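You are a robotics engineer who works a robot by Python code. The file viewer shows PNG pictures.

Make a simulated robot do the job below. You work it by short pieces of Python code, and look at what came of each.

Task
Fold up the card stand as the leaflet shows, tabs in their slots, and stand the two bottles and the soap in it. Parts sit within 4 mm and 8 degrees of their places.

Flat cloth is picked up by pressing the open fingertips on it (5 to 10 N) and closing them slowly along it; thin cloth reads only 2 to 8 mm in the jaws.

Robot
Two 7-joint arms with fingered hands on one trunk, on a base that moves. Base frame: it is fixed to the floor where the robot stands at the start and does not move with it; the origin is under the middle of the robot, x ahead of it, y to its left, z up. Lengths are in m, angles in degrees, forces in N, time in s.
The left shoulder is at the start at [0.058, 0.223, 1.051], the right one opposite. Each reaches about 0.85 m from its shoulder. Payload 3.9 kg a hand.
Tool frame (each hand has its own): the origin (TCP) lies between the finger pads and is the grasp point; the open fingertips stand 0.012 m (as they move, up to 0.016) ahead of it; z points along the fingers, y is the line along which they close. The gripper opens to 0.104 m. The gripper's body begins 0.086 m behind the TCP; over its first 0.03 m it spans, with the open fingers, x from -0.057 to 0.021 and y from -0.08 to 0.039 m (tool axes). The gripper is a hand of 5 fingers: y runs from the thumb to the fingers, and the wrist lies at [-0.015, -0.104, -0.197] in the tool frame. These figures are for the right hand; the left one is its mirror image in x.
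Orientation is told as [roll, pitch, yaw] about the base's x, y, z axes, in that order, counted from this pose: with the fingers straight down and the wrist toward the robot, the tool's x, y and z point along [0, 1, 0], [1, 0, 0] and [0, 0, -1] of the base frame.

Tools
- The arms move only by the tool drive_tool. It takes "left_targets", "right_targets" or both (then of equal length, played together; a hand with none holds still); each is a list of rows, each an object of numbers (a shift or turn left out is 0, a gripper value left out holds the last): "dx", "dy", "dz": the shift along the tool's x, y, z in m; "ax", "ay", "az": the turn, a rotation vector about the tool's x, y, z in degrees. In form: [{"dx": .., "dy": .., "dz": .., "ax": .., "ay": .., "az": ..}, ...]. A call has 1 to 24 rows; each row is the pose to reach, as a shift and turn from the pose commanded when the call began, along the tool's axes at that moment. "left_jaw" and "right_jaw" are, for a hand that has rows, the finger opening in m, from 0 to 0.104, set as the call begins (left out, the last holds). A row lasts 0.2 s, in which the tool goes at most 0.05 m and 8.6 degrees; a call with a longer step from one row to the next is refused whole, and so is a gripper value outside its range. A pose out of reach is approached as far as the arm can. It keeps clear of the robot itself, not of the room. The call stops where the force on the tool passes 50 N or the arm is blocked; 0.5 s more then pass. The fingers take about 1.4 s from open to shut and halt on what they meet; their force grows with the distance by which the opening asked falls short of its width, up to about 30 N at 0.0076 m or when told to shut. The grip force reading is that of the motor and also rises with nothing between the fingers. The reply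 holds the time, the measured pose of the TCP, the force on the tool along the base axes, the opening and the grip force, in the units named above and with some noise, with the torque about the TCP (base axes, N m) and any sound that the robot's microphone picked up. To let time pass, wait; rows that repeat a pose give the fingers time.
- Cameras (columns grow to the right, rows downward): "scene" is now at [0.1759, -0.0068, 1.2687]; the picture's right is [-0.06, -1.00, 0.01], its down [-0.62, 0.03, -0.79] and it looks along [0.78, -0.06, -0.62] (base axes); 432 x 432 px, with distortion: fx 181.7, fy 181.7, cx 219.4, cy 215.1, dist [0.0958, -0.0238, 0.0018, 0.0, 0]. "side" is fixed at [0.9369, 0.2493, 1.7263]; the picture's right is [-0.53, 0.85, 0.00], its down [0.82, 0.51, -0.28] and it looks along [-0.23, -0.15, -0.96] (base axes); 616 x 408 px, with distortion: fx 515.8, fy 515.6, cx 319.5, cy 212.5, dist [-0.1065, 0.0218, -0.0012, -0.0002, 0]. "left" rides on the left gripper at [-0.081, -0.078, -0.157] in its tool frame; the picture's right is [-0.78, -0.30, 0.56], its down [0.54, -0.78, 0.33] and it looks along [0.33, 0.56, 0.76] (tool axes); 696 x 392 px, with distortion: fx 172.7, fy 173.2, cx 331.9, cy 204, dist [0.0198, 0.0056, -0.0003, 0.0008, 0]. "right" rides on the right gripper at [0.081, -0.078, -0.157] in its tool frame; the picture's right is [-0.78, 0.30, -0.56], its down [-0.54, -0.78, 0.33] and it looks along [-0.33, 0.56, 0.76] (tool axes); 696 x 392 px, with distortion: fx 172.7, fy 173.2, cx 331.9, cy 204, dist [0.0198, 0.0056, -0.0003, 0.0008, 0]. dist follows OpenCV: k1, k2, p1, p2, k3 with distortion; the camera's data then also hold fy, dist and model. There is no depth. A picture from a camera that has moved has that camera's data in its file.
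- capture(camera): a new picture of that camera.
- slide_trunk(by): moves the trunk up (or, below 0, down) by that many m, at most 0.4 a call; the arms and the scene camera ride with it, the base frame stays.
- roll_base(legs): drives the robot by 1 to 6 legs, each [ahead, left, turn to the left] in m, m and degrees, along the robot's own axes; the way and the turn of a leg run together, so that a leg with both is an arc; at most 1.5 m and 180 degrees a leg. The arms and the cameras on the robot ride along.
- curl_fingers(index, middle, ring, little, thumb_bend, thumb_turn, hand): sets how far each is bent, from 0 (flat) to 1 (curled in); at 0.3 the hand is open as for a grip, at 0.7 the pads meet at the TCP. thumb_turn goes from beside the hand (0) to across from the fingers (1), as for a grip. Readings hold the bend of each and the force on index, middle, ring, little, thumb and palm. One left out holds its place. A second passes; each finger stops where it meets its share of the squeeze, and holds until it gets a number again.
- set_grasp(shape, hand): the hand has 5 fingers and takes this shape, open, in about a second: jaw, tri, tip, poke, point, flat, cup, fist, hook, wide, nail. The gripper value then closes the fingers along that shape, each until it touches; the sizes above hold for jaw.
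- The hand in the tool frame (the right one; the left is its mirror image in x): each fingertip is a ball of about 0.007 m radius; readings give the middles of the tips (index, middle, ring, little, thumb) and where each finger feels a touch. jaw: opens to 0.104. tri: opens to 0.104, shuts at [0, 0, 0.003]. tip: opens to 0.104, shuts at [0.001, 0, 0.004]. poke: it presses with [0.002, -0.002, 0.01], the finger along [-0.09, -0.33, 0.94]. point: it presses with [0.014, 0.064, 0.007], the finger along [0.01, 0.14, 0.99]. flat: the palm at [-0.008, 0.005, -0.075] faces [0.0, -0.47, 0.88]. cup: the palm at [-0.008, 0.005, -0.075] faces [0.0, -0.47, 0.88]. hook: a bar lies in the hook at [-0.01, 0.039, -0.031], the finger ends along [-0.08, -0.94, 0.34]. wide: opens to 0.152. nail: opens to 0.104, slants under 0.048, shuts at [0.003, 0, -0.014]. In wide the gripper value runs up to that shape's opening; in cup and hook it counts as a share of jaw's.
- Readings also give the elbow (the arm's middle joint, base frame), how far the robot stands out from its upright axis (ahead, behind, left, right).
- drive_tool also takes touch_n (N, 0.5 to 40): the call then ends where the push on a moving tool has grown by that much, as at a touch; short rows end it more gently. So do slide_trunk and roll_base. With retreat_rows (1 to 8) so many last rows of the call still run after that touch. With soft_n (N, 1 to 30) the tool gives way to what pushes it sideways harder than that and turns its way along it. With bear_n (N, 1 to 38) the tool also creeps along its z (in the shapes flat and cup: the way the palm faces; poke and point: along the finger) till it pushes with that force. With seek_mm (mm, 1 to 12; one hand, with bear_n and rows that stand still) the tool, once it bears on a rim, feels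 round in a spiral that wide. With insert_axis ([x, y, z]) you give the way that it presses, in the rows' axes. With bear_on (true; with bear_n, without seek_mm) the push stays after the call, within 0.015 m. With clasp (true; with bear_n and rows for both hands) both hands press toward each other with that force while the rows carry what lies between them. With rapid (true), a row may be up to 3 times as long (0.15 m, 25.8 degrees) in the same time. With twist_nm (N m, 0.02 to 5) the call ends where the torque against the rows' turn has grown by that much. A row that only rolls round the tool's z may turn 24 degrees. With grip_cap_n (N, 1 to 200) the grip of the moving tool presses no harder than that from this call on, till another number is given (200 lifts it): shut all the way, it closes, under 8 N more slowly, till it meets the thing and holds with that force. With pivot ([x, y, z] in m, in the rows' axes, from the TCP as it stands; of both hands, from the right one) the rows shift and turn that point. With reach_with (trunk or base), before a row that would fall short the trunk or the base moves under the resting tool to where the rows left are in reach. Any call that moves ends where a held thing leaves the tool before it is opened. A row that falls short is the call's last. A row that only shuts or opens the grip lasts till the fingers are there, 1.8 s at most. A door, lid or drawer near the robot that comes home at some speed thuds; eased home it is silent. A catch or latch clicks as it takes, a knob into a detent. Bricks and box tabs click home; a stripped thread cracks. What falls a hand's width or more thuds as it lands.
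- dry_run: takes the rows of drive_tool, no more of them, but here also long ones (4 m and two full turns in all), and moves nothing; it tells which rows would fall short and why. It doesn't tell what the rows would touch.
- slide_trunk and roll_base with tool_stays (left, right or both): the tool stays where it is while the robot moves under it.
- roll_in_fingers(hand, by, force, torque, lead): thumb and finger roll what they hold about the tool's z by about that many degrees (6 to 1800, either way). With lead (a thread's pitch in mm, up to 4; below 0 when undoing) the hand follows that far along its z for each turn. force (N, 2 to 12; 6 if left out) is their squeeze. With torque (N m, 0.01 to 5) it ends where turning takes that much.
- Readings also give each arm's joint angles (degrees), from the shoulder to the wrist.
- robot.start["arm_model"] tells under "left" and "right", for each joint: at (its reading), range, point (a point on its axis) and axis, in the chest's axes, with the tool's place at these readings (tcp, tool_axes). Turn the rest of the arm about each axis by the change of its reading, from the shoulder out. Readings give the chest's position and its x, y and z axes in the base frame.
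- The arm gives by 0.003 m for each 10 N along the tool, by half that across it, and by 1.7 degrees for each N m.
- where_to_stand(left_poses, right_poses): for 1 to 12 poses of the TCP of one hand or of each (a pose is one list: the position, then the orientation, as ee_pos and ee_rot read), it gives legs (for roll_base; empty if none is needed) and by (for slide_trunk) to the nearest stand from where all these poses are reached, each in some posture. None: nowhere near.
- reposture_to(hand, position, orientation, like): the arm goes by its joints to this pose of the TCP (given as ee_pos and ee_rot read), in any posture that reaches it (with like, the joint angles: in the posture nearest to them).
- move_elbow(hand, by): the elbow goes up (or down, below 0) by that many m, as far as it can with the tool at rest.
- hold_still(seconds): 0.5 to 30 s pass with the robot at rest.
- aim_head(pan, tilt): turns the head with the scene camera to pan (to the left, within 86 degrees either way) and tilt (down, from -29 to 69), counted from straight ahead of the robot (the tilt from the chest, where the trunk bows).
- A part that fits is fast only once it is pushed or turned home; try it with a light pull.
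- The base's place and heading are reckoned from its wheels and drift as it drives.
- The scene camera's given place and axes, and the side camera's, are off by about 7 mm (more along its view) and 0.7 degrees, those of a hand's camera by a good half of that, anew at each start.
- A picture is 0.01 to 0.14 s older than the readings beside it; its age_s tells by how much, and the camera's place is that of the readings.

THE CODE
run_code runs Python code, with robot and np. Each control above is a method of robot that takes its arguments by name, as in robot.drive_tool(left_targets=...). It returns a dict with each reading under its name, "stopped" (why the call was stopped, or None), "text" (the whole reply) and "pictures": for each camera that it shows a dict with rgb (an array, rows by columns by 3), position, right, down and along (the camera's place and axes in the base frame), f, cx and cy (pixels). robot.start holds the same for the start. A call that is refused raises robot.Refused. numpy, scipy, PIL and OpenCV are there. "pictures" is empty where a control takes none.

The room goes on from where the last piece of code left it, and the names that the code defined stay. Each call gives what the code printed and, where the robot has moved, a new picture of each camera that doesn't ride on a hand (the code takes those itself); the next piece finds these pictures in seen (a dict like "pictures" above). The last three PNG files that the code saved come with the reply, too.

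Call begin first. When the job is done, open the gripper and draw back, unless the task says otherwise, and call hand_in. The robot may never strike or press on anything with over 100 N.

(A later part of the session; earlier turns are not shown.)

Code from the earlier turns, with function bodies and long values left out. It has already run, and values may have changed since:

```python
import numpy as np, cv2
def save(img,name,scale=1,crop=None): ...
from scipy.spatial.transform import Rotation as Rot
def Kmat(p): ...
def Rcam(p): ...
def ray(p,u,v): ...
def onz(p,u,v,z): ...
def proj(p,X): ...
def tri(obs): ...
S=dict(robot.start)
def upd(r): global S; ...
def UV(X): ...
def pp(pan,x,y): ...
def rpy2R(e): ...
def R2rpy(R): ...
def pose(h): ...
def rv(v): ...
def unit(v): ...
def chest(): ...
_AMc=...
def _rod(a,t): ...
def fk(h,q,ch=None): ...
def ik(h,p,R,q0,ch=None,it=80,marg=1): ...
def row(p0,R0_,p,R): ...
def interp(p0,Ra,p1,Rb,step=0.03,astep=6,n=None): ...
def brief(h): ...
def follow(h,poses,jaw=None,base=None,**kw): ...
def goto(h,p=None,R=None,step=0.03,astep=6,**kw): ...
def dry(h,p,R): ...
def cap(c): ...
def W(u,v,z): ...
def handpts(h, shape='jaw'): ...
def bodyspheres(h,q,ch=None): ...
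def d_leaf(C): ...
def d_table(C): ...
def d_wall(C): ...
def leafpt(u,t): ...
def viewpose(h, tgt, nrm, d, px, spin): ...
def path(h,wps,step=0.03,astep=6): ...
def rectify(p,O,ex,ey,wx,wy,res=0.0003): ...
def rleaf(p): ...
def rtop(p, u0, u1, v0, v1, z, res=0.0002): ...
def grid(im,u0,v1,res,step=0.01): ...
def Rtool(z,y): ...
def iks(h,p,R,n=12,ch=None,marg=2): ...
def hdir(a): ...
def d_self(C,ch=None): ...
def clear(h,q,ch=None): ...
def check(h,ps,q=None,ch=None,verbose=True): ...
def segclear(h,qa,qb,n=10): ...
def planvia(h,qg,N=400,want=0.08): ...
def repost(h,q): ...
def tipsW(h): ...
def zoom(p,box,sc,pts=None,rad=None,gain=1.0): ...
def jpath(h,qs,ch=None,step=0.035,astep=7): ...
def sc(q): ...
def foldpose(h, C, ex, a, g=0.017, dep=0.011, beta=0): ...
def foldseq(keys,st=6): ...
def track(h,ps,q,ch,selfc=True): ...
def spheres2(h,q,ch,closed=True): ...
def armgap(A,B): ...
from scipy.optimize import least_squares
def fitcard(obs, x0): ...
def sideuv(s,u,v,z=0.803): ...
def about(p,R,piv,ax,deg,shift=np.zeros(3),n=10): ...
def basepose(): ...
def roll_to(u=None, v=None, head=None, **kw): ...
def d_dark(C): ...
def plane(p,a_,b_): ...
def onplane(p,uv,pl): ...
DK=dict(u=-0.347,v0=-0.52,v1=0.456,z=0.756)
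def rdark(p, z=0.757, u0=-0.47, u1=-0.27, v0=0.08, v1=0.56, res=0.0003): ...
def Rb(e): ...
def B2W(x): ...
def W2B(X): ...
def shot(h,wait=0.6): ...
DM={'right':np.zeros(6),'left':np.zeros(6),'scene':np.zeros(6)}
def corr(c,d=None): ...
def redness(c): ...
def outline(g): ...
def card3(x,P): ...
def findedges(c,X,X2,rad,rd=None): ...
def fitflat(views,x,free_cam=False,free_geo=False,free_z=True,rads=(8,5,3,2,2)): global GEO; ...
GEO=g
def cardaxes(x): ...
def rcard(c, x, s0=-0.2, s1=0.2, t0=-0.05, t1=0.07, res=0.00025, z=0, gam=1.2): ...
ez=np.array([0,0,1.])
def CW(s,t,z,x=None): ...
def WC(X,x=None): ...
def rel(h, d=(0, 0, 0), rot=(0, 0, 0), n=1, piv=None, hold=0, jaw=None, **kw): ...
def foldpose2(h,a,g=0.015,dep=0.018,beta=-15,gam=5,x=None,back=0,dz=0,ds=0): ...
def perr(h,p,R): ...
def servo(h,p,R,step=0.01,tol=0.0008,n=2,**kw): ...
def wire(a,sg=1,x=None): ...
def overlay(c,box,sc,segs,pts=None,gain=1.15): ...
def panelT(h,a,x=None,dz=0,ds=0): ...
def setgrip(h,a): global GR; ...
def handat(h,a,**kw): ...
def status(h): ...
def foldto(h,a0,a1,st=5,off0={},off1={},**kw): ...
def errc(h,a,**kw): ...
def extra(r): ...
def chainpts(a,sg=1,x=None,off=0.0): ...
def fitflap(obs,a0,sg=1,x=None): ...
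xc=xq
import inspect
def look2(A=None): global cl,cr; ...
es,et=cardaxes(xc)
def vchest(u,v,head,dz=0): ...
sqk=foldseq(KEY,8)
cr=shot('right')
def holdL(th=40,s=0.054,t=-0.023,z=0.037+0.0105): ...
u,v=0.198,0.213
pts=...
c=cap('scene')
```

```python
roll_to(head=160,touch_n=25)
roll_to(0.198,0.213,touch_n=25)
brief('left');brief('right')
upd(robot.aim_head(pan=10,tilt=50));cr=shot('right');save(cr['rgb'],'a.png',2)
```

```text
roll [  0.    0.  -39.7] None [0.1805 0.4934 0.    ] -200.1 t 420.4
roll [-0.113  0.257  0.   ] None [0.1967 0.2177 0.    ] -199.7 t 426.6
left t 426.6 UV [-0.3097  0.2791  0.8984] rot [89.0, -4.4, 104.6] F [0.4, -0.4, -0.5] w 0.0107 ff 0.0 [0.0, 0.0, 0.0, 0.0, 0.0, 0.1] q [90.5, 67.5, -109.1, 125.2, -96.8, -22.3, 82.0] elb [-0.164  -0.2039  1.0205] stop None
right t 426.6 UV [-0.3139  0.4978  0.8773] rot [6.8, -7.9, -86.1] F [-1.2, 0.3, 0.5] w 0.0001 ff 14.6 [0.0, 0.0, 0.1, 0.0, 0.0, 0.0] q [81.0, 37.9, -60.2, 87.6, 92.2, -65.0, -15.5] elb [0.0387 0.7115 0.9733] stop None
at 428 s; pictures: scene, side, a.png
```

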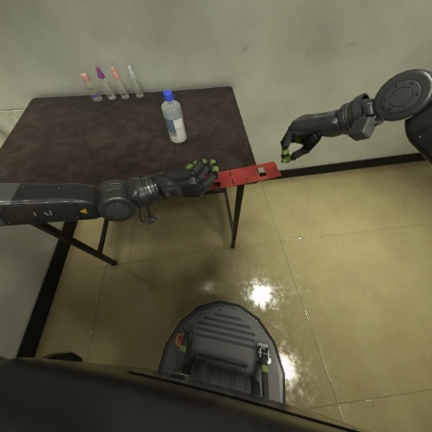

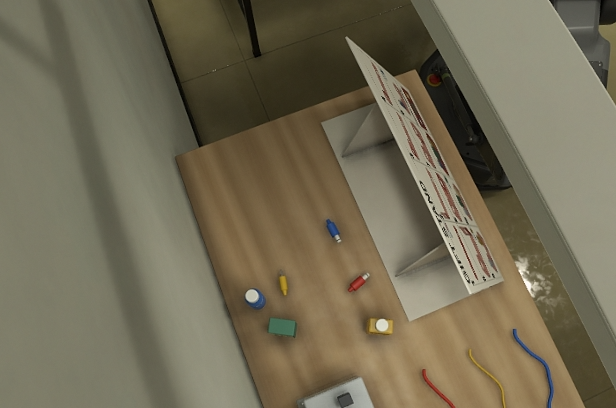

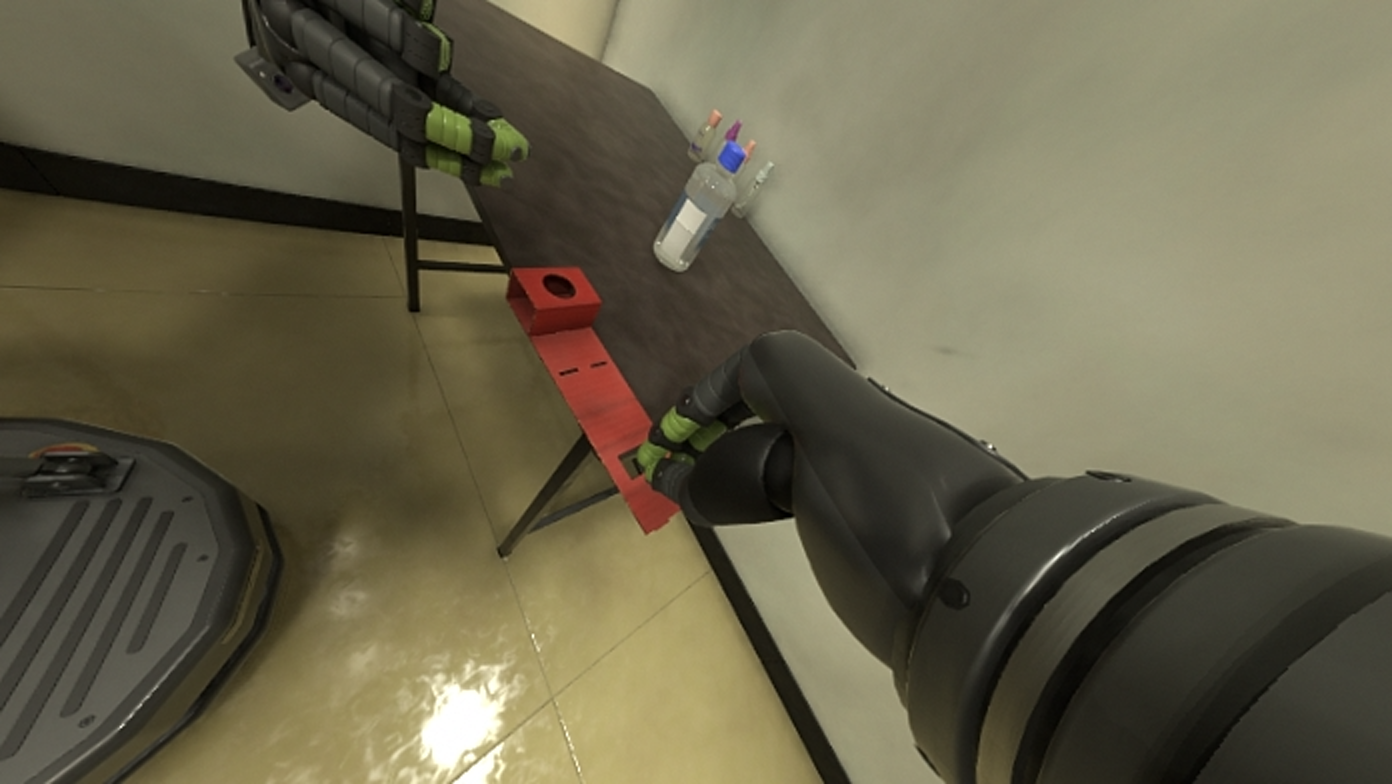

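```python
print(GEO)
V1=[cr]
r=rel('right',-et*0.05+es*0.03-ez*0.03,n=3,touch_n=8);V1.append(shot('right'))
r=rel('right',-et*0.02+es*0.05-ez*0.02,n=3,touch_n=8);V1.append(shot('right'))
brief('right')
save(overlay(V1[1],np.array([200,100,400,320]),4,wire((90,90,90))+wire((0,0,0),-1)),'a.png')
save(overlay(V1[2],np.array([180,110,400,380]),4,wire((90,90,90))+wire((0,0,0),-1)),'b.png')
```

```text
[0.0361 0.1911 0.024  0.002  0.0076 0.0284 0.1323 0.0158 0.1321 0.0128 0.0209]
right t 435.9 UV [-0.3765  0.4135  0.8277] rot [6.8, -7.8, -86.1] F [-0.4, 1.1, 1.2] w 0.0001 ff 15.1 [0.1, 0.0, 0.0, 0.0, 0.1, 0.0] q [79.7, 21.9, -64.3, 75.3, 83.7, -59.1, -13.6] elb [-0.0247  0.6421  0.9521] stop None
at 436 s; pictures: scene, side, a.png, b.png
```

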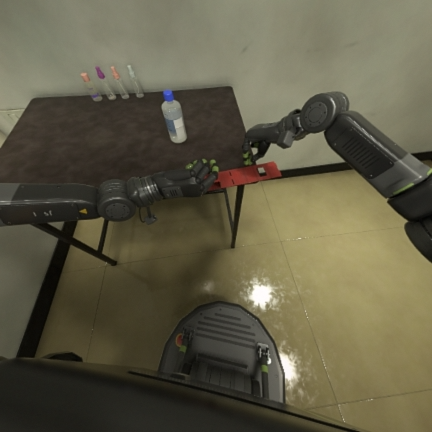

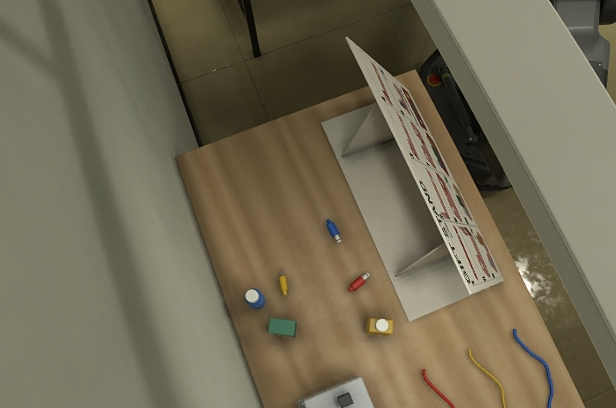

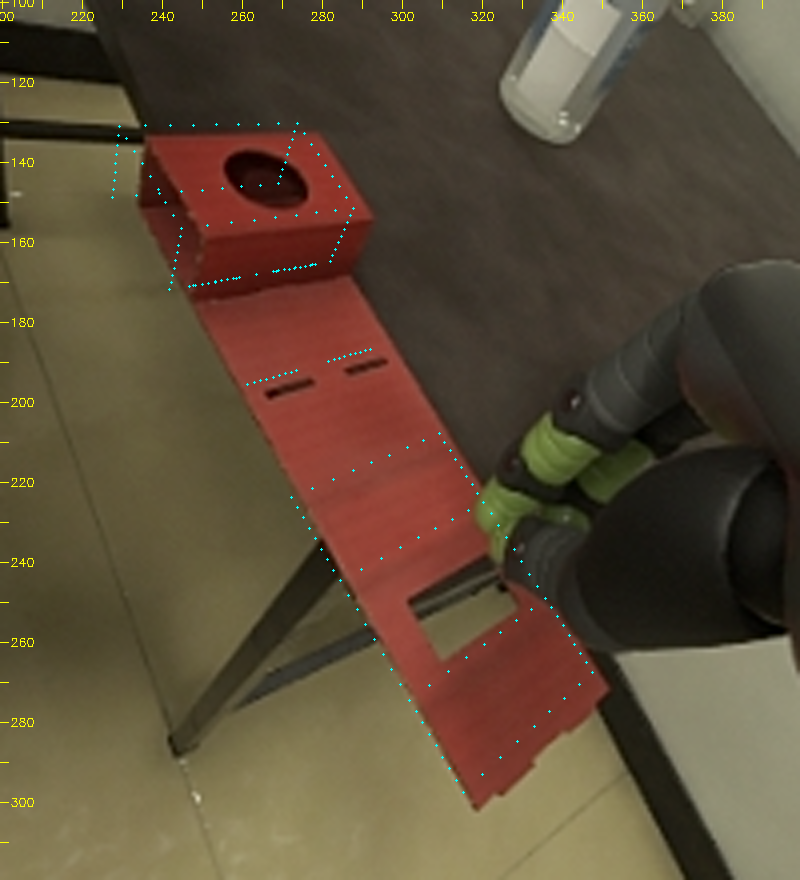

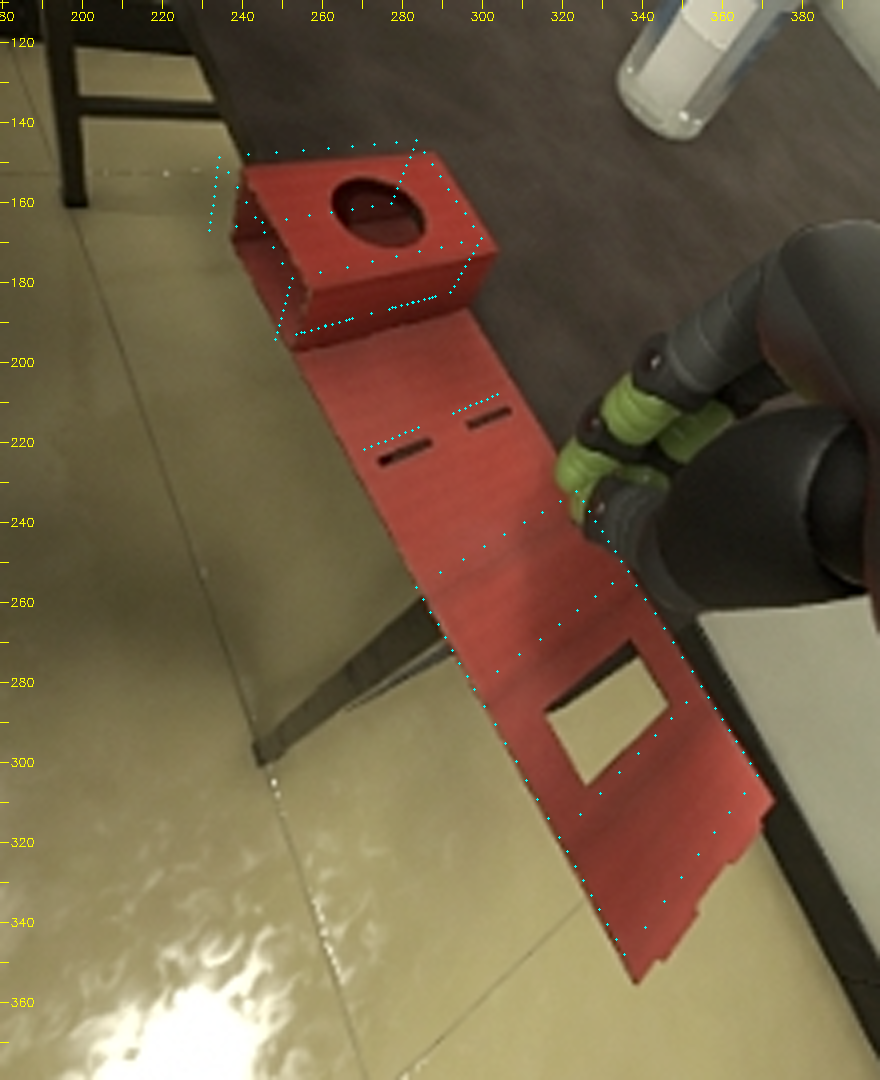

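```python
def fitpart(views,x,free_z=True,rads=(8,5,3,2,2),smax=0.015):
    x=np.array(x,float);P,N=outline(GEO);k=(P[:,0]<smax)&(P[:,0]>-0.1912);P,N=P[k],N[k]
    for it,rad in enumerate(rads):
        cs_=[corr(c) for c in views];E=[findedges(c,card3(x,P),card3(x,P+N*0.0005),rad) for c in cs_]
        m=np.array([1,1,free_z,1],bool);z0=x.copy()
        def res(y):
            z=z0.copy();z[m]=y;X=card3(z,P)
            return np.concatenate([(((proj(c,X)-e[0])*e[1]).sum(1))[e[2]] for c,e in zip(cs_,E)])
        o=least_squares(res,z0[m],loss='soft_l1',f_scale=0.5,x_scale=0.001);x[m]=o.x
    print('n',len(o.fun),'med',np.median(np.abs(o.fun)).round(2),'card',UV(x[:3]),round(np.degrees(x[3])-54.4,2));return x
xc_old=xc.copy();x0=xc.copy();x0[:3]+=-es*0.007-et*0.003;x0[3]-=np.radians(1.0)
xa=fitpart(V1,x0);xb=fitpart(V1,x0,False)
for v_ in V1: fitpart([v_],xb,False,(3,2,2))
xc=xb.copy();es,et=cardaxes(xc)
save(overlay(V1[2],np.array([220,130,390,370]),4,wire((90,90,90))+wire((0,0,0),-1)),'b.png')
```

```text
n 134 med 0.37 card [-0.3771  0.336   0.761 ] 273.86
n 133 med 0.41 card [-0.3774  0.336   0.7607] 273.77
n 48 med 0.15 card [-0.3773  0.3355  0.7607] 273.74
n 44 med 0.13 card [-0.3788  0.336   0.7607] 273.69
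n 49 med 0.18 card [-0.3763  0.336   0.7607] 273.75
at 436 s; pictures: b.png
```

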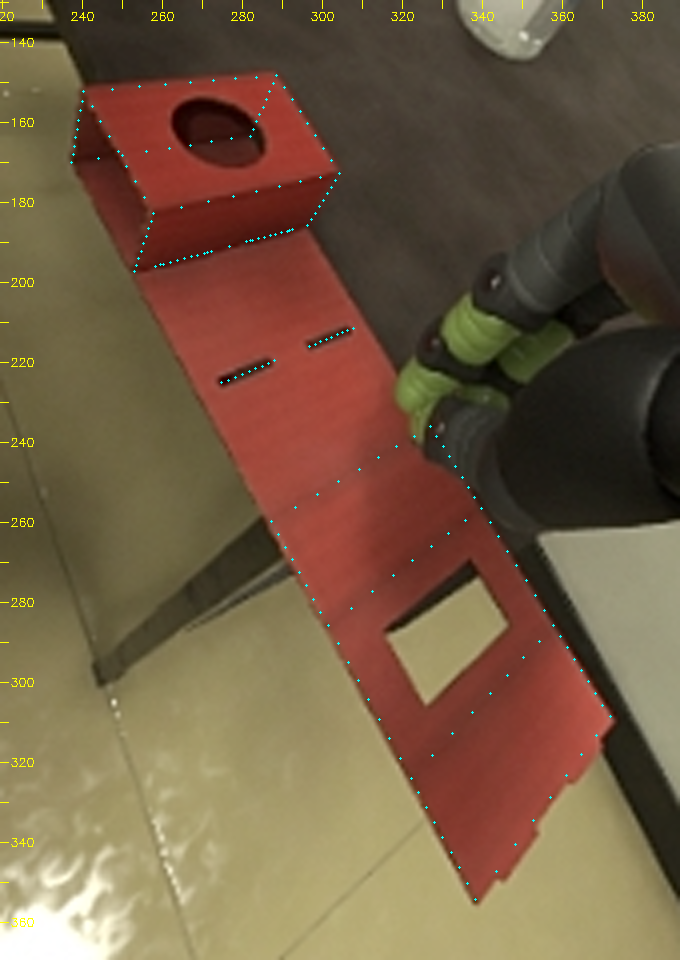

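```python
DK['u']=-0.351;DK['v1']=0.463
def cardgap(h,q,closed=True):
    C,r=spheres2(h,q,None,closed);c=np.array([WC(p_) for p_ in C])
    def bx(lo,hi):
        a=np.maximum(np.array(lo)-c,c-np.array(hi));return np.where((a<0).all(1),a.max(1),np.linalg.norm(np.maximum(a,0),axis=1))
    return min((bx((-0.193,-.036,-.002),(.073,.036,0))-r).min(),(bx((.023,-.036,0),(.073,.036,.037))-r).min())
def jcheck(h,qs,closed=True):
    ps,qq=jpath(h,qs);o='right' if h=='left' else 'left';B_=spheres2(o,S[o+'_joint angles'],None)
    print(h,len(ps),'clear',np.min([clear(h,q) for q in qq],0).round(3),'card',round(min(cardgap(h,q,closed) for q in qq),3),'arm',round(min(armgap(spheres2(h,q,None,closed),B_) for q in qq),3))
    print('  tcp',[UV(p_[0]).round(2).tolist() for p_ in ps[::max(1,len(ps)//6)]]);return ps
pR=foldpose2('right',(0,0,0),beta=-8,back=0.09);pR=(pR[0]-es*0.03,pR[1])
qR,e=ik('right',*pR,np.array([31,-2,-8,98,19,-75,159.]));print(qR.round(),e,clear('right',qR))
q0=np.array(S['right_joint angles']);p0,R0=pose('right')
qm,e=ik('right',p0+et*0.12-es*0.18+ez*0.04,R0,q0);print(qm.round(),e)
psR=jcheck('right',[qm,qR])
pL=holdL(35);pL=(pL[0]+ez*0.08,pL[1]);qL,e=ik('left',*pL,np.array([72,48,-64,104,58,-55,31.]));print(qL.round(),e)
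psL=jcheck('left',[qL])
```

```text
[ 19.   5.  -1. 115.  27. -79. 157.] 1.5417655972859817e-05 [0.676  0.6305 1.1169 0.0894 0.0899]
[ 76.  50. -54.  85. 101. -69. -30.] 1.9897538131284534e-05
right 38 clear [0.676 0.63  1.117 0.016 0.09 ] card 0.038 arm 0.138
  tcp [[-0.36, 0.44, 0.83], [-0.27, 0.6, 0.87], [-0.28, 0.5, 0.84], [-0.29, 0.45, 0.83], [-0.31, 0.45, 0.82], [-0.31, 0.48, 0.8], [-0.28, 0.54, 0.76]]
[ 81.  47. -62. 101.  72. -62.  21.] 4.4187967670523676e-06
left 20 clear [0.385 0.346 0.472 0.101 0.252] card 0.074 arm 0.066
  tcp [[-0.33, 0.28, 0.92], [-0.4, 0.27, 0.95], [-0.46, 0.25, 0.96], [-0.49, 0.24, 0.94], [-0.49, 0.24, 0.91], [-0.45, 0.25, 0.89], [-0.4, 0.28, 0.89]]
at 436 s; pictures: none, as the robot has not moved
```

```python
def straighten(ps,pts):
    # keep orientations, put positions on the polyline pts (list of (fraction,point))
    f=np.linspace(0,1,len(ps)+1)[1:];F=[a for a,_ in pts];P=np.array([b for _,b in pts])
    return [(np.array([np.interp(t,F,P[:,i]) for i in range(3)]),R) for t,(_,R) in zip(f,ps)]
def pcheck(h,ps,closed=True,q=None):
    q=np.array(S[h+'_joint angles']) if q is None else q;qq=[];em=0
    for p,R in ps:q,e=ik(h,p,R,q,None,marg=0);qq.append(q);em=max(em,e)
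    o='right' if h=='left' else 'left';B_=spheres2(o,S[o+'_joint angles'],None);rg=_AMc[h][5];Q=np.array(qq)
    print(h,len(ps),'err',round(em,4),'marg',round(min((Q-rg[:,0]).min(),(rg[:,1]-Q).min()),1),'clear',np.min([clear(h,q) for q in qq],0).round(3),'card',round(min(cardgap(h,q,closed) for q in qq),3),'arm',round(min(armgap(spheres2(h,q,None,closed),B_) for q in qq),3),'q',qq[-1].round())
    return Q
pm=p0+et*0.12-es*0.18+ez*0.04
psR2=straighten(psR,[(0,p0),(0.06,p0+ez*0.02+et*0.02-es*0.03),(0.25,pm),(0.8,pm+et*0.02-ez*0.05),(1,pR[0])]);Q=pcheck('right',psR2);print(Q[::4].round())
psL2=straighten(psL,[(0,pose('left')[0]),(0.5,pose('left')[0]+ez*0.04-et*0.06),(1,pL[0])]);Q=pcheck('left',psL2);print(Q[::3].round())
```

```text
right 38 err 0.0002 marg 0.0 clear [0.685 0.642 1.114 0.067 0.151] card 0.063 arm 0.125 q [ 21.  20. -13. 115.  32. -71. 172.]
[[ 80.  24. -63.  76.  85. -60. -14.]
 [ 79.  36. -59.  83.  92. -65. -19.]
 [ 77.  48. -55.  83. 100. -70. -18.]
 [ 74.  51. -55.  83. 103. -68.   4.]
 [ 70.  55. -56.  86. 104. -61.  28.]
 [ 66.  60. -57.  91. 104. -52.  53.]
 [ 62.  65. -60.  98. 101. -42.  81.]
 [ 60.  68. -64. 106.  89. -33. 119.]
 [ 56.  65. -64. 112.  62. -33. 166.]
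 [ 22.  27. -16. 115.  37. -68. 172.]]
left 20 err 0.0001 marg 10.6 clear [0.384 0.346 0.471 0.113 0.195] card 0.078 arm 0.066 q [ 97.  50. -84. 101.  78. -50.  25.]
[[  87.   66. -107.  126.  -85.  -27.   73.]
 [  84.   62. -104.  130.  -58.  -43.   59.]
 [  86.   56. -100.  133.  -34.  -60.   53.]
 [  92.   51.  -93.  132.   -6.  -70.   53.]
 [  95.   49.  -88.  127.   19.  -70.   55.]
 [  98.   50.  -85.  117.   46.  -60.   48.]
 [  98.   50.  -84.  102.   77.  -51.   27.]]
at 436 s; pictures: none, as the robot has not moved
```

```python
r=follow('right',psR2[:22],touch_n=None) if False else follow('right',psR2[:22]);extra(r);brief('right')
r=upd(robot.move_elbow(hand='right',by=-0.2));extra(r);brief('right')
Q=pcheck('right',psR2[22:]);print(Q[::3].round())
```

```text
Traceback (most recent call last):
  File "code117", line 1, in <module>
    r=follow('right',psR2[:22],touch_n=None) if False else follow('right',psR2[:22]);extra(r);brief('right')
                                                           ~~~~~~^^^^^^^^^^^^^^^^^^^
Refused: row 1 steps farther than a row can; nothing moved
at 436 s; pictures: scene, side
```

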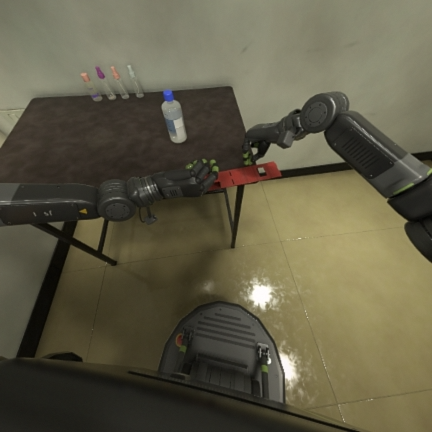

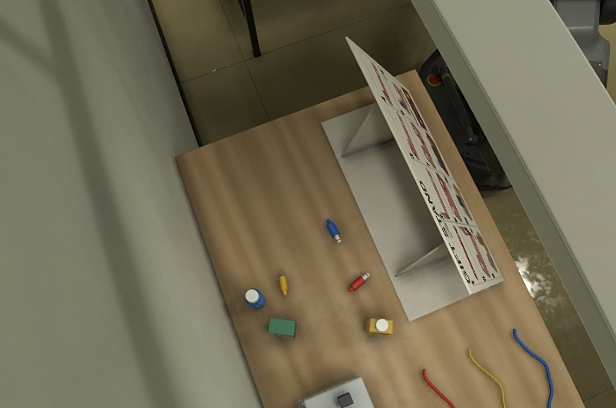

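```python
def steps(h,ps):
    p0_,R0_=pose(h);out=[]
    for p,R in ps:out.append((round(float(np.linalg.norm(p-p0_)),3),round(float(np.degrees(Rot.from_matrix(R0_.T@R).magnitude())),1)));p0_,R0_=p,R
    return out
print(steps('right',psR2));print(UV(pose('right')[0]),UV(p0),UV(psR2[0][0]));brief('right')
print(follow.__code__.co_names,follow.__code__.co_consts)
```

```text
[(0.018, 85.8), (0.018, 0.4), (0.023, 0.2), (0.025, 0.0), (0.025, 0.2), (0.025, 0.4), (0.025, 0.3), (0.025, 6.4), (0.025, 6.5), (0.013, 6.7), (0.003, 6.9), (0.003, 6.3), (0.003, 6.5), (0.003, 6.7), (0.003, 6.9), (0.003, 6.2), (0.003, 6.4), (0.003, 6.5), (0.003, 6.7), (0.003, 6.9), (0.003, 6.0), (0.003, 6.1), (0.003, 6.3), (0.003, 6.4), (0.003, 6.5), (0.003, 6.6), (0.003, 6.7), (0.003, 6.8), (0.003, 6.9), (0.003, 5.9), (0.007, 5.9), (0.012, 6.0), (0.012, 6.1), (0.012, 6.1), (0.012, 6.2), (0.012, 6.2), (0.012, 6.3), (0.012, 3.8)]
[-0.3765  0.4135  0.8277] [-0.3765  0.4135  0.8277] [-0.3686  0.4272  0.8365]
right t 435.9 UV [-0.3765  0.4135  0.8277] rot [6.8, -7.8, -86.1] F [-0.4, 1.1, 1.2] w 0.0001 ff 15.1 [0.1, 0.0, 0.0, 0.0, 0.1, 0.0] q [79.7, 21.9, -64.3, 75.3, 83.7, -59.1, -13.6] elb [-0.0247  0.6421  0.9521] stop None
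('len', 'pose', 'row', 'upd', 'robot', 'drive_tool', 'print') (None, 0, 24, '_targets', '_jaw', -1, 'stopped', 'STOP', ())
at 436 s; pictures: none, as the robot has not moved
```

```python
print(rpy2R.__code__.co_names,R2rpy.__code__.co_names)
R0=np.array([[0,1,0],[1,0,0],[0,0,-1.]]).T
for h in('left','right'):
    a_,b_=pose(h);f_=fk(h,np.array(S[h+'_joint angles']));print(h,np.round(a_-f_[0],4),np.degrees(Rot.from_matrix(b_.T@f_[1]).magnitude()).round(2))
import dis,types
def gl(code):
    s={i.argval for i in dis.get_instructions(code) if i.opname=='LOAD_GLOBAL'}
    for c_ in code.co_consts:
        if isinstance(c_,types.CodeType):s|=gl(c_)
    return s
use={}
for k,v_ in list(globals().items()):
    if isinstance(v_,types.FunctionType) and v_.__module__==fk.__module__:
        for n in gl(v_.__code__):
            if n in globals() and not callable(globals()[n]) and not isinstance(globals()[n],types.ModuleType):use.setdefault(n,[]).append(k)
print(use)
```

```text
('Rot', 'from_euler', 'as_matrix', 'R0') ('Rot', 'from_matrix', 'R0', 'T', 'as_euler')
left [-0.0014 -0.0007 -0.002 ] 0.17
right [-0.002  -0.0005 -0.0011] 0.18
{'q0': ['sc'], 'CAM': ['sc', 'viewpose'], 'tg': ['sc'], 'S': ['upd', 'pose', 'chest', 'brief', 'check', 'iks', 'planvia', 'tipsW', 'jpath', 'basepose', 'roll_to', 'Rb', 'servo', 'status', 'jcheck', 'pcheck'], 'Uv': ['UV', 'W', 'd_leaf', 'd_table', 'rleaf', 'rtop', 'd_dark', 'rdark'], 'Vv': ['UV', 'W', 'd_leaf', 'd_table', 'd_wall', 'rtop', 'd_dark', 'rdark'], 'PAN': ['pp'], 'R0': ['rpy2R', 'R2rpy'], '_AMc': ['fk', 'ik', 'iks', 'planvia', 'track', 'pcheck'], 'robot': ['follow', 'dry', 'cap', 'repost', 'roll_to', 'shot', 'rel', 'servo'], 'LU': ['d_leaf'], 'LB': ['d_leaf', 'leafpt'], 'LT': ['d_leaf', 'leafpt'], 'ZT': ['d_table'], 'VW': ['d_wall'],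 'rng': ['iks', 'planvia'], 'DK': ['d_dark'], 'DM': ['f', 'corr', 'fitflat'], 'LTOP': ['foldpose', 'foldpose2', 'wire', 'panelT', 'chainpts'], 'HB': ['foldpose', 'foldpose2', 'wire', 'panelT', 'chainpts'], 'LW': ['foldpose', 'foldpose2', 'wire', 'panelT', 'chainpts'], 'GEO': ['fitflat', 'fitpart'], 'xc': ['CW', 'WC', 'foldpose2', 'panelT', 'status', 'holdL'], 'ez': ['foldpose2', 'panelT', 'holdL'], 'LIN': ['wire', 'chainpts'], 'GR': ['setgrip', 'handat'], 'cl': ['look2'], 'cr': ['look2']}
at 436 s; pictures: none, as the robot has not moved
```

```python
print(max(s_[1] for s_ in steps('right',psR2)))
r=follow('right',psR2[:22]);extra(r);brief('right')
r=upd(robot.move_elbow(hand='right',by=-0.2));extra(r);brief('right')
Q=pcheck('right',psR2[22:]);print(Q[::3].round())
```

```text
6.9
[]
right t 441.3 UV [-0.2574  0.6007  0.838 ] rot [59.7, 29.3, -152.7] F [0.2, -0.3, -0.1] w 0.0001 ff 15.0 [0.0, 0.1, 0.0, 0.0, 0.0, 0.0] q [65.3, 61.0, -58.1, 93.4, 103.7, -50.0, 59.6] elb [0.1706 0.755  0.9599] stop None
[]
right t 443.4 UV [-0.2575  0.6     0.8377] rot [60.0, 29.4, -152.9] F [0.4, -0.9, -0.1] w 0.0001 ff 15.1 [0.0, 0.0, 0.0, 0.1, 0.0, 0.0] q [41.0, 19.2, 8.9, 93.4, 59.4, -98.2, 52.3] elb [0.0878 0.6111 0.7969] stop None
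right 16 err 0.0 marg 6.5 clear [0.615 0.564 1.062 0.089 0.011] card 0.064 arm 0.246 q [ 21. -17.  15. 115.  16. -88. 135.]
[[ 39.  18.  10.  95.  58. -98.  58.]
 [ 35.  15.  15. 100.  54. -98.  75.]
 [ 30.   9.  18. 106.  48. -98.  93.]
 [ 27.   2.  19. 111.  40. -96. 108.]
 [ 24.  -7.  17. 114.  28. -93. 123.]
 [ 21. -17.  15. 115.  16. -88. 135.]]
at 443 s; pictures: scene, side
```

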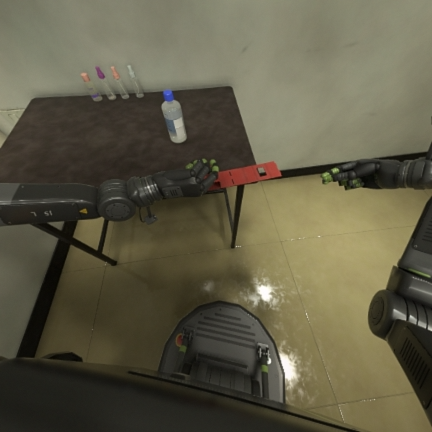

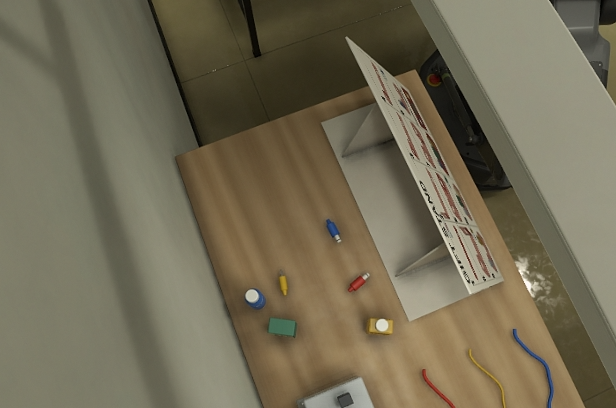

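```python
r=follow('right',psR2[22:],jaw=0.03);extra(r);brief('right');print(perr('right',*pR))
psL=jpath('left',[qL])[0];psL2=straighten(psL,[(0,pose('left')[0]),(0.5,pose('left')[0]+ez*0.04-et*0.06),(1,pL[0])]);Q=pcheck('left',psL2)
r=follow('left',psL2,jaw=0.0);extra(r);brief('left');print(perr('left',*pL));print(S['left_fingertips'])
cr=shot('right');cl=cap('left');cl['hand']='left'
save(overlay(cr,np.array([200,80,480,300]),3,wire((90,90,90))+wire((0,0,0),-1)),'a.png')
save(overlay(cl,np.array([240,120,520,340]),3,wire((90,90,90))+wire((0,0,0),-1)),'b.png')
```

```text
[]
right t 447.6 UV [-0.2796  0.5455  0.7604] rot [2.5, 85.0, 68.9] F [-0.2, -0.8, 0.4] w 0.0304 ff 0.0 [0.0, 0.0, 0.0, 0.0, 0.0, 0.0] q [18.7, 5.7, -1.9, 114.7, 27.0, -79.2, 157.2] elb [0.1607 0.4989 0.735 ] stop None
(np.float64(0.0016226607793279402), np.float64(0.3224188119808952))
left 20 err 0.0001 marg 10.6 clear [0.382 0.345 0.471 0.113 0.195] card 0.078 arm 0.225 q [ 98.  50. -84. 101.  79. -50.  25.]
[]
left t 452.6 UV [-0.3958  0.2801  0.8883] rot [-6.8, -7.9, -176.7] F [-0.3, 0.6, -0.7] w 0.0001 ff 14.7 [0.1, 0.1, 0.0, 0.0, 0.0, 0.1] q [96.2, 50.1, -82.6, 101.5, 77.6, -50.9, 25.4] elb [-0.2248 -0.1234  1.0439] stop None
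(np.float64(0.001095431659313913), np.float64(0.2614314360474109))
[[-0.0096, 0.003, 0.0038], [0.0107, -0.0004, 0.0037], [0.0261, -0.0046, -0.0663], [0.037, -0.0062, -0.0692], [-0.0002, 0.0001, 0.001]]
at 453 s; pictures: scene, side, a.png, b.png
```

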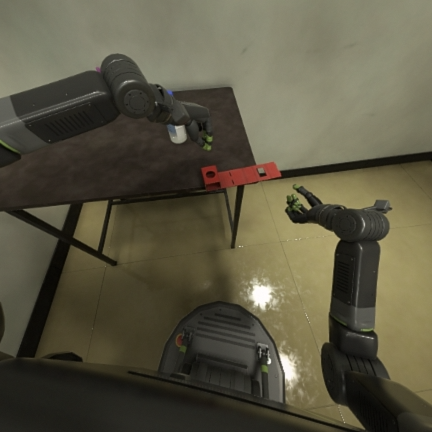

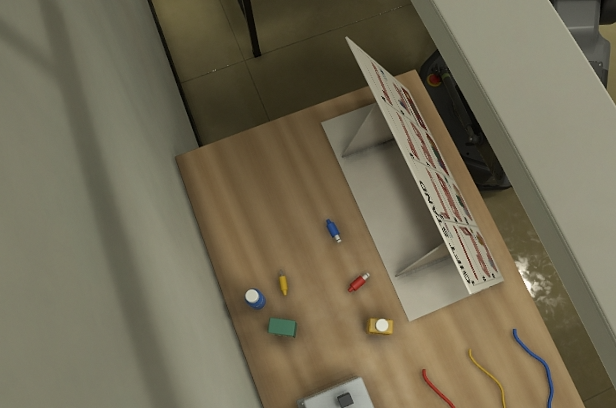

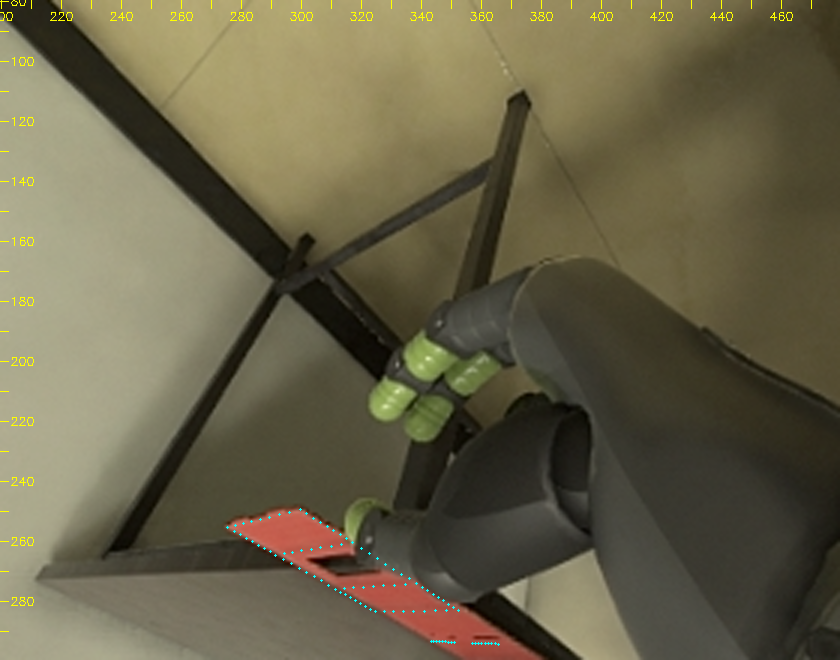

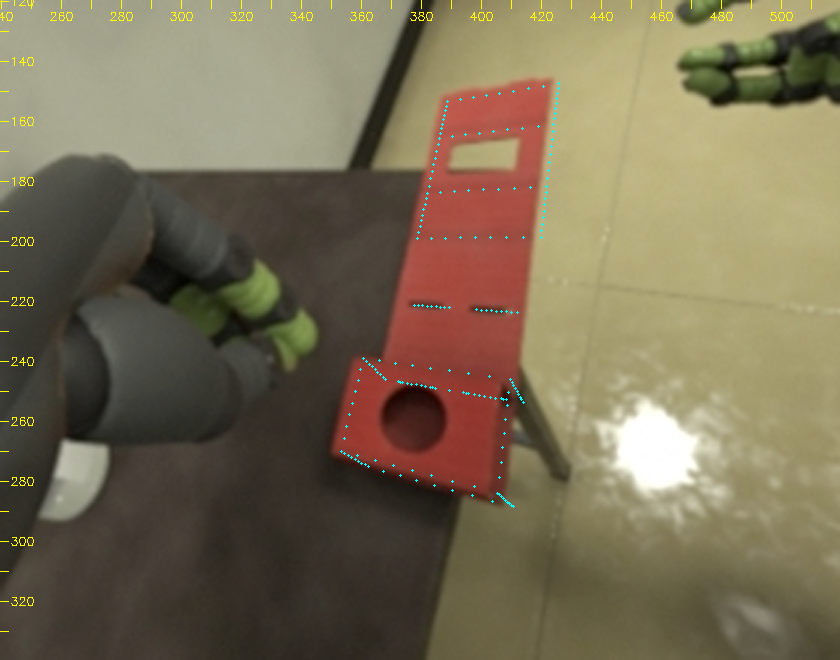

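```python
def holdL(th=50,s=0.052,t=-0.0245,z=0.037+0.0105):
    e_s,e_t=cardaxes(xc);yd=rv([0,0,th])@(-e_s);return CW(s,t,z),Rtool(-ez+yd*0.14,yd)
VL=[shot('left')]
servo('left',*holdL(z=0.058),step=0.02,touch_n=5);brief('left')
cl=shot('left');VL.append(cl);print([WC(p_).round(4) for p_ in tipsW('left')[[0,1,4]]])
save(overlay(cl,np.array([280,130,480,300]),5,wire((90,90,90))+wire((0,0,0),-1),pts=tipsW('left')[[0,1,4]]),'b.png')
ql=np.array(S['left_joint angles']);ps=[foldpose2('right',a,beta=-8) for a in sqk];Q=pcheck('right',ps)
```

```text
servo left [0.0014 0.2522]
left t 459.7 UV [-0.3992  0.2813  0.8186] rot [0.1, -7.8, -162.0] F [0.2, 0.4, 0.5] w 0.0001 ff 15.4 [0.0, 0.1, 0.0, 0.1, 0.0, 0.0] q [92.3, 46.1, -89.3, 107.1, 47.8, -57.4, 56.1] elb [-0.2341 -0.1037  1.0186] stop None
[array([ 0.0438, -0.0216,  0.0544]), array([ 0.0615, -0.0321,  0.054 ]), array([ 0.0531, -0.0252,  0.0568])]
right 38 err 0.0001 marg 12.0 clear [ 0.678  0.632  0.951 -0.011  0.081] card -0.006 arm 0.016 q [  72.   30. -102.   86. -117.  -32.   87.]
at 460 s; pictures: scene, side, b.png
```

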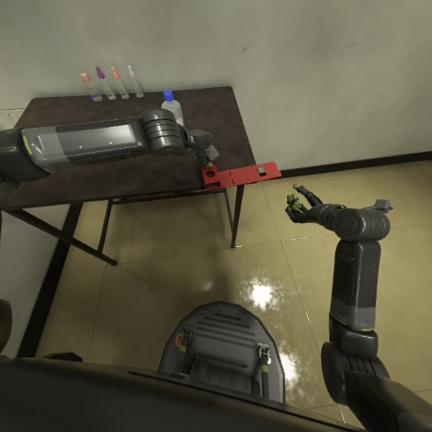

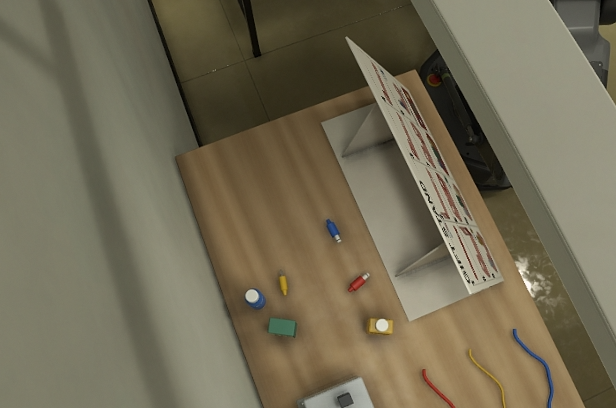

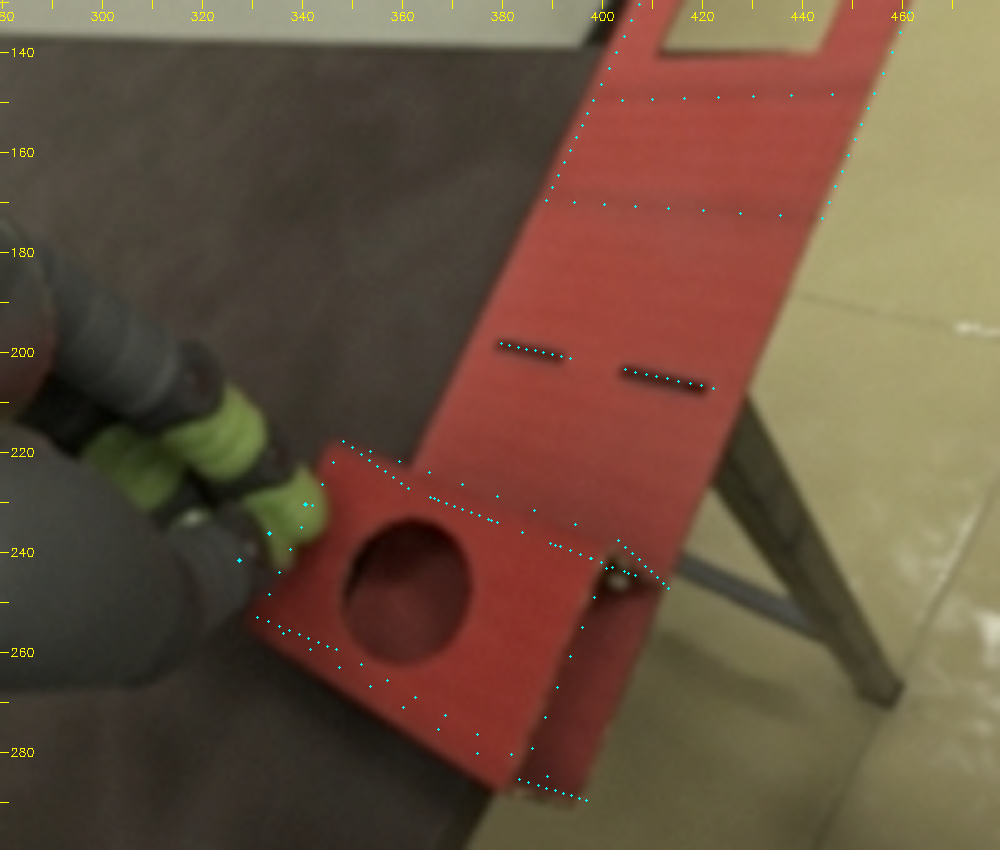

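```python
def fitcam(views,h,x,rads=(5,3,2,2)):
    d=DM[h].copy();P,N=outline(GEO);k=(P[:,0]<0.0)&(P[:,0]>-0.1912);P,N=P[k],N[k];X=card3(x,P)
    for rad in rads:
        E=[findedges(corr(c,d),X,card3(x,P+N*0.0005),rad) for c in views]
        res=lambda y:np.concatenate([(((proj(corr(c,y),X)-e[0])*e[1]).sum(1))[e[2]] for c,e in zip(views,E)]+[y[:3]/0.001,y[3:]/0.02])
        o=least_squares(res,d,loss='soft_l1',f_scale=0.5,x_scale=0.001);d=o.x
    print(len(o.fun),np.median(np.abs(o.fun)).round(2),d[:3]*1000,np.degrees(d[3:]));return d
print(DM)
dL=fitcam(VL,'left',xc);DM['left']=dL
save(overlay(cl,np.array([280,130,480,300]),5,wire((90,90,90))+wire((0,0,0),-1),pts=tipsW('left')[[0,1,4]]),'b.png')
for th in(30,40,50):
    q_,e=ik('left',*holdL(th),ql);A_=spheres2('left',q_,None);g_=[]
    for qq_ in Q:
        B_=spheres2('right',qq_,None);D=np.linalg.norm(A_[0][:,None]-B_[0][None],axis=2)-A_[1][:,None]-B_[1][None];g_.append((round(D.min(),3),)+np.unravel_index(D.argmin(),D.shape))
    k=int(np.argmin([g[0] for g in g_]));print(th,g_[k],sqk[k].round(),[g[0] for g in g_[::3]])
```

```text
{'right': array([ 0.0003,  0.0017,  0.001 , -0.0029, -0.0042, -0.0062]), 'left': array([0., 0., 0., 0., 0., 0.]), 'scene': array([0., 0., 0., 0., 0., 0.])}
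121 0.21 [-2.6528 -0.5599  3.8001] [-0.5776  1.2392 -0.4123]
30 (np.float64(0.037), np.int64(14), np.int64(14)) [64. 29. 19.] [np.float64(0.188), np.float64(0.166), np.float64(0.123), np.float64(0.099), np.float64(0.073), np.float64(0.037), np.float64(0.064), np.float64(0.046), np.float64(0.039), np.float64(0.043), np.float64(0.047), np.float64(0.054), np.float64(0.058)]
40 (np.float64(0.021), np.int64(14), np.int64(14)) [64. 29. 19.] [np.float64(0.191), np.float64(0.143), np.float64(0.102), np.float64(0.079), np.float64(0.05), np.float64(0.021), np.float64(0.064), np.float64(0.051), np.float64(0.045), np.float64(0.045), np.float64(0.047), np.float64(0.054), np.float64(0.059)]
50 (np.float64(0.009), np.int64(14), np.int64(14)) [60. 27. 18.] [np.float64(0.172), np.float64(0.122), np.float64(0.083), np.float64(0.063), np.float64(0.029), np.float64(0.015), np.float64(0.069), np.float64(0.056), np.float64(0.05), np.float64(0.046), np.float64(0.048), np.float64(0.055), np.float64(0.059)]
at 460 s; pictures: b.png
```

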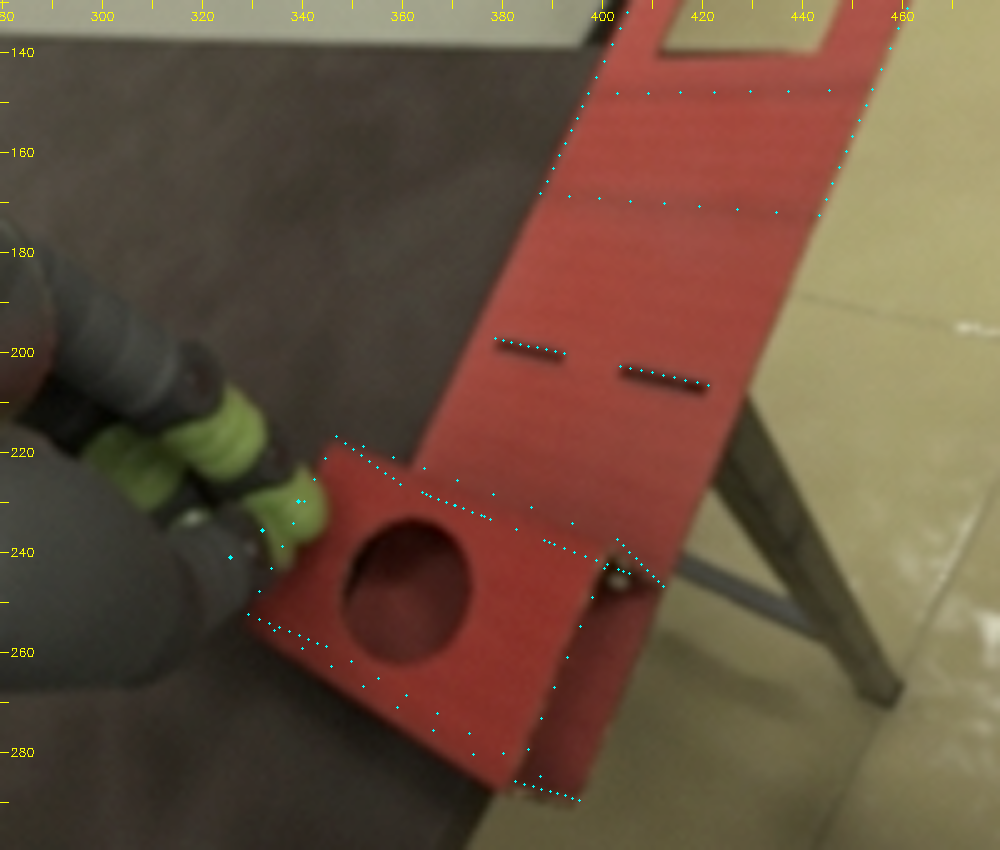

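```python
DM['left']=np.r_[0,0,0,0,np.radians(0.55),0]
servo('left',*holdL(32,0.051,-0.0243,0.054),step=0.02,touch_n=4)
cl=shot('left');print([WC(p_).round(4) for p_ in tipsW('left')[[0,1,4]]])
r=rel('left',(0,0,-0.012),n=12,touch_n=4);extra(r);cl=shot('left');status('left');print([WC(p_).round(4) for p_ in tipsW('left')[[0,1,4]]])
save(overlay(cl,np.array([280,130,480,300]),5,wire((90,90,90))+wire((0,0,0),-1),pts=tipsW('left')[[0,1,4]]),'b.png')
```

```text
servo left [0.0018 0.1334]
[array([ 0.044 , -0.0188,  0.0519]), array([ 0.0577, -0.0342,  0.0515]), array([ 0.0518, -0.0251,  0.0543])]
[]
left t 467.6 UV [-0.3988  0.2837  0.8061] rot [-0.1, -8.3, -179.9] F [-0.2, 0.3, 4.9] w 0.0001 ff 15.2 [0.0, 0.0, 0.1, 0.0, 0.1, 0.0] q [91.7, 48.5, -90.6, 101.8, 63.2, -42.9, 29.0] elb [-0.2279 -0.1152  1.0179] stop None
 tips [[-0.0096, 0.003, 0.0038], [0.0107, -0.0004, 0.0037], [-0.0002, 0.0001, 0.001]] meanF [-0.1 -0.   3.8] holder [ 0.2 -0.3  0.2] []
[array([ 0.0427, -0.0184,  0.0421]), array([ 0.0563, -0.0339,  0.0417]), array([ 0.0505, -0.0247,  0.0445])]
at 468 s; pictures: scene, side, b.png
```

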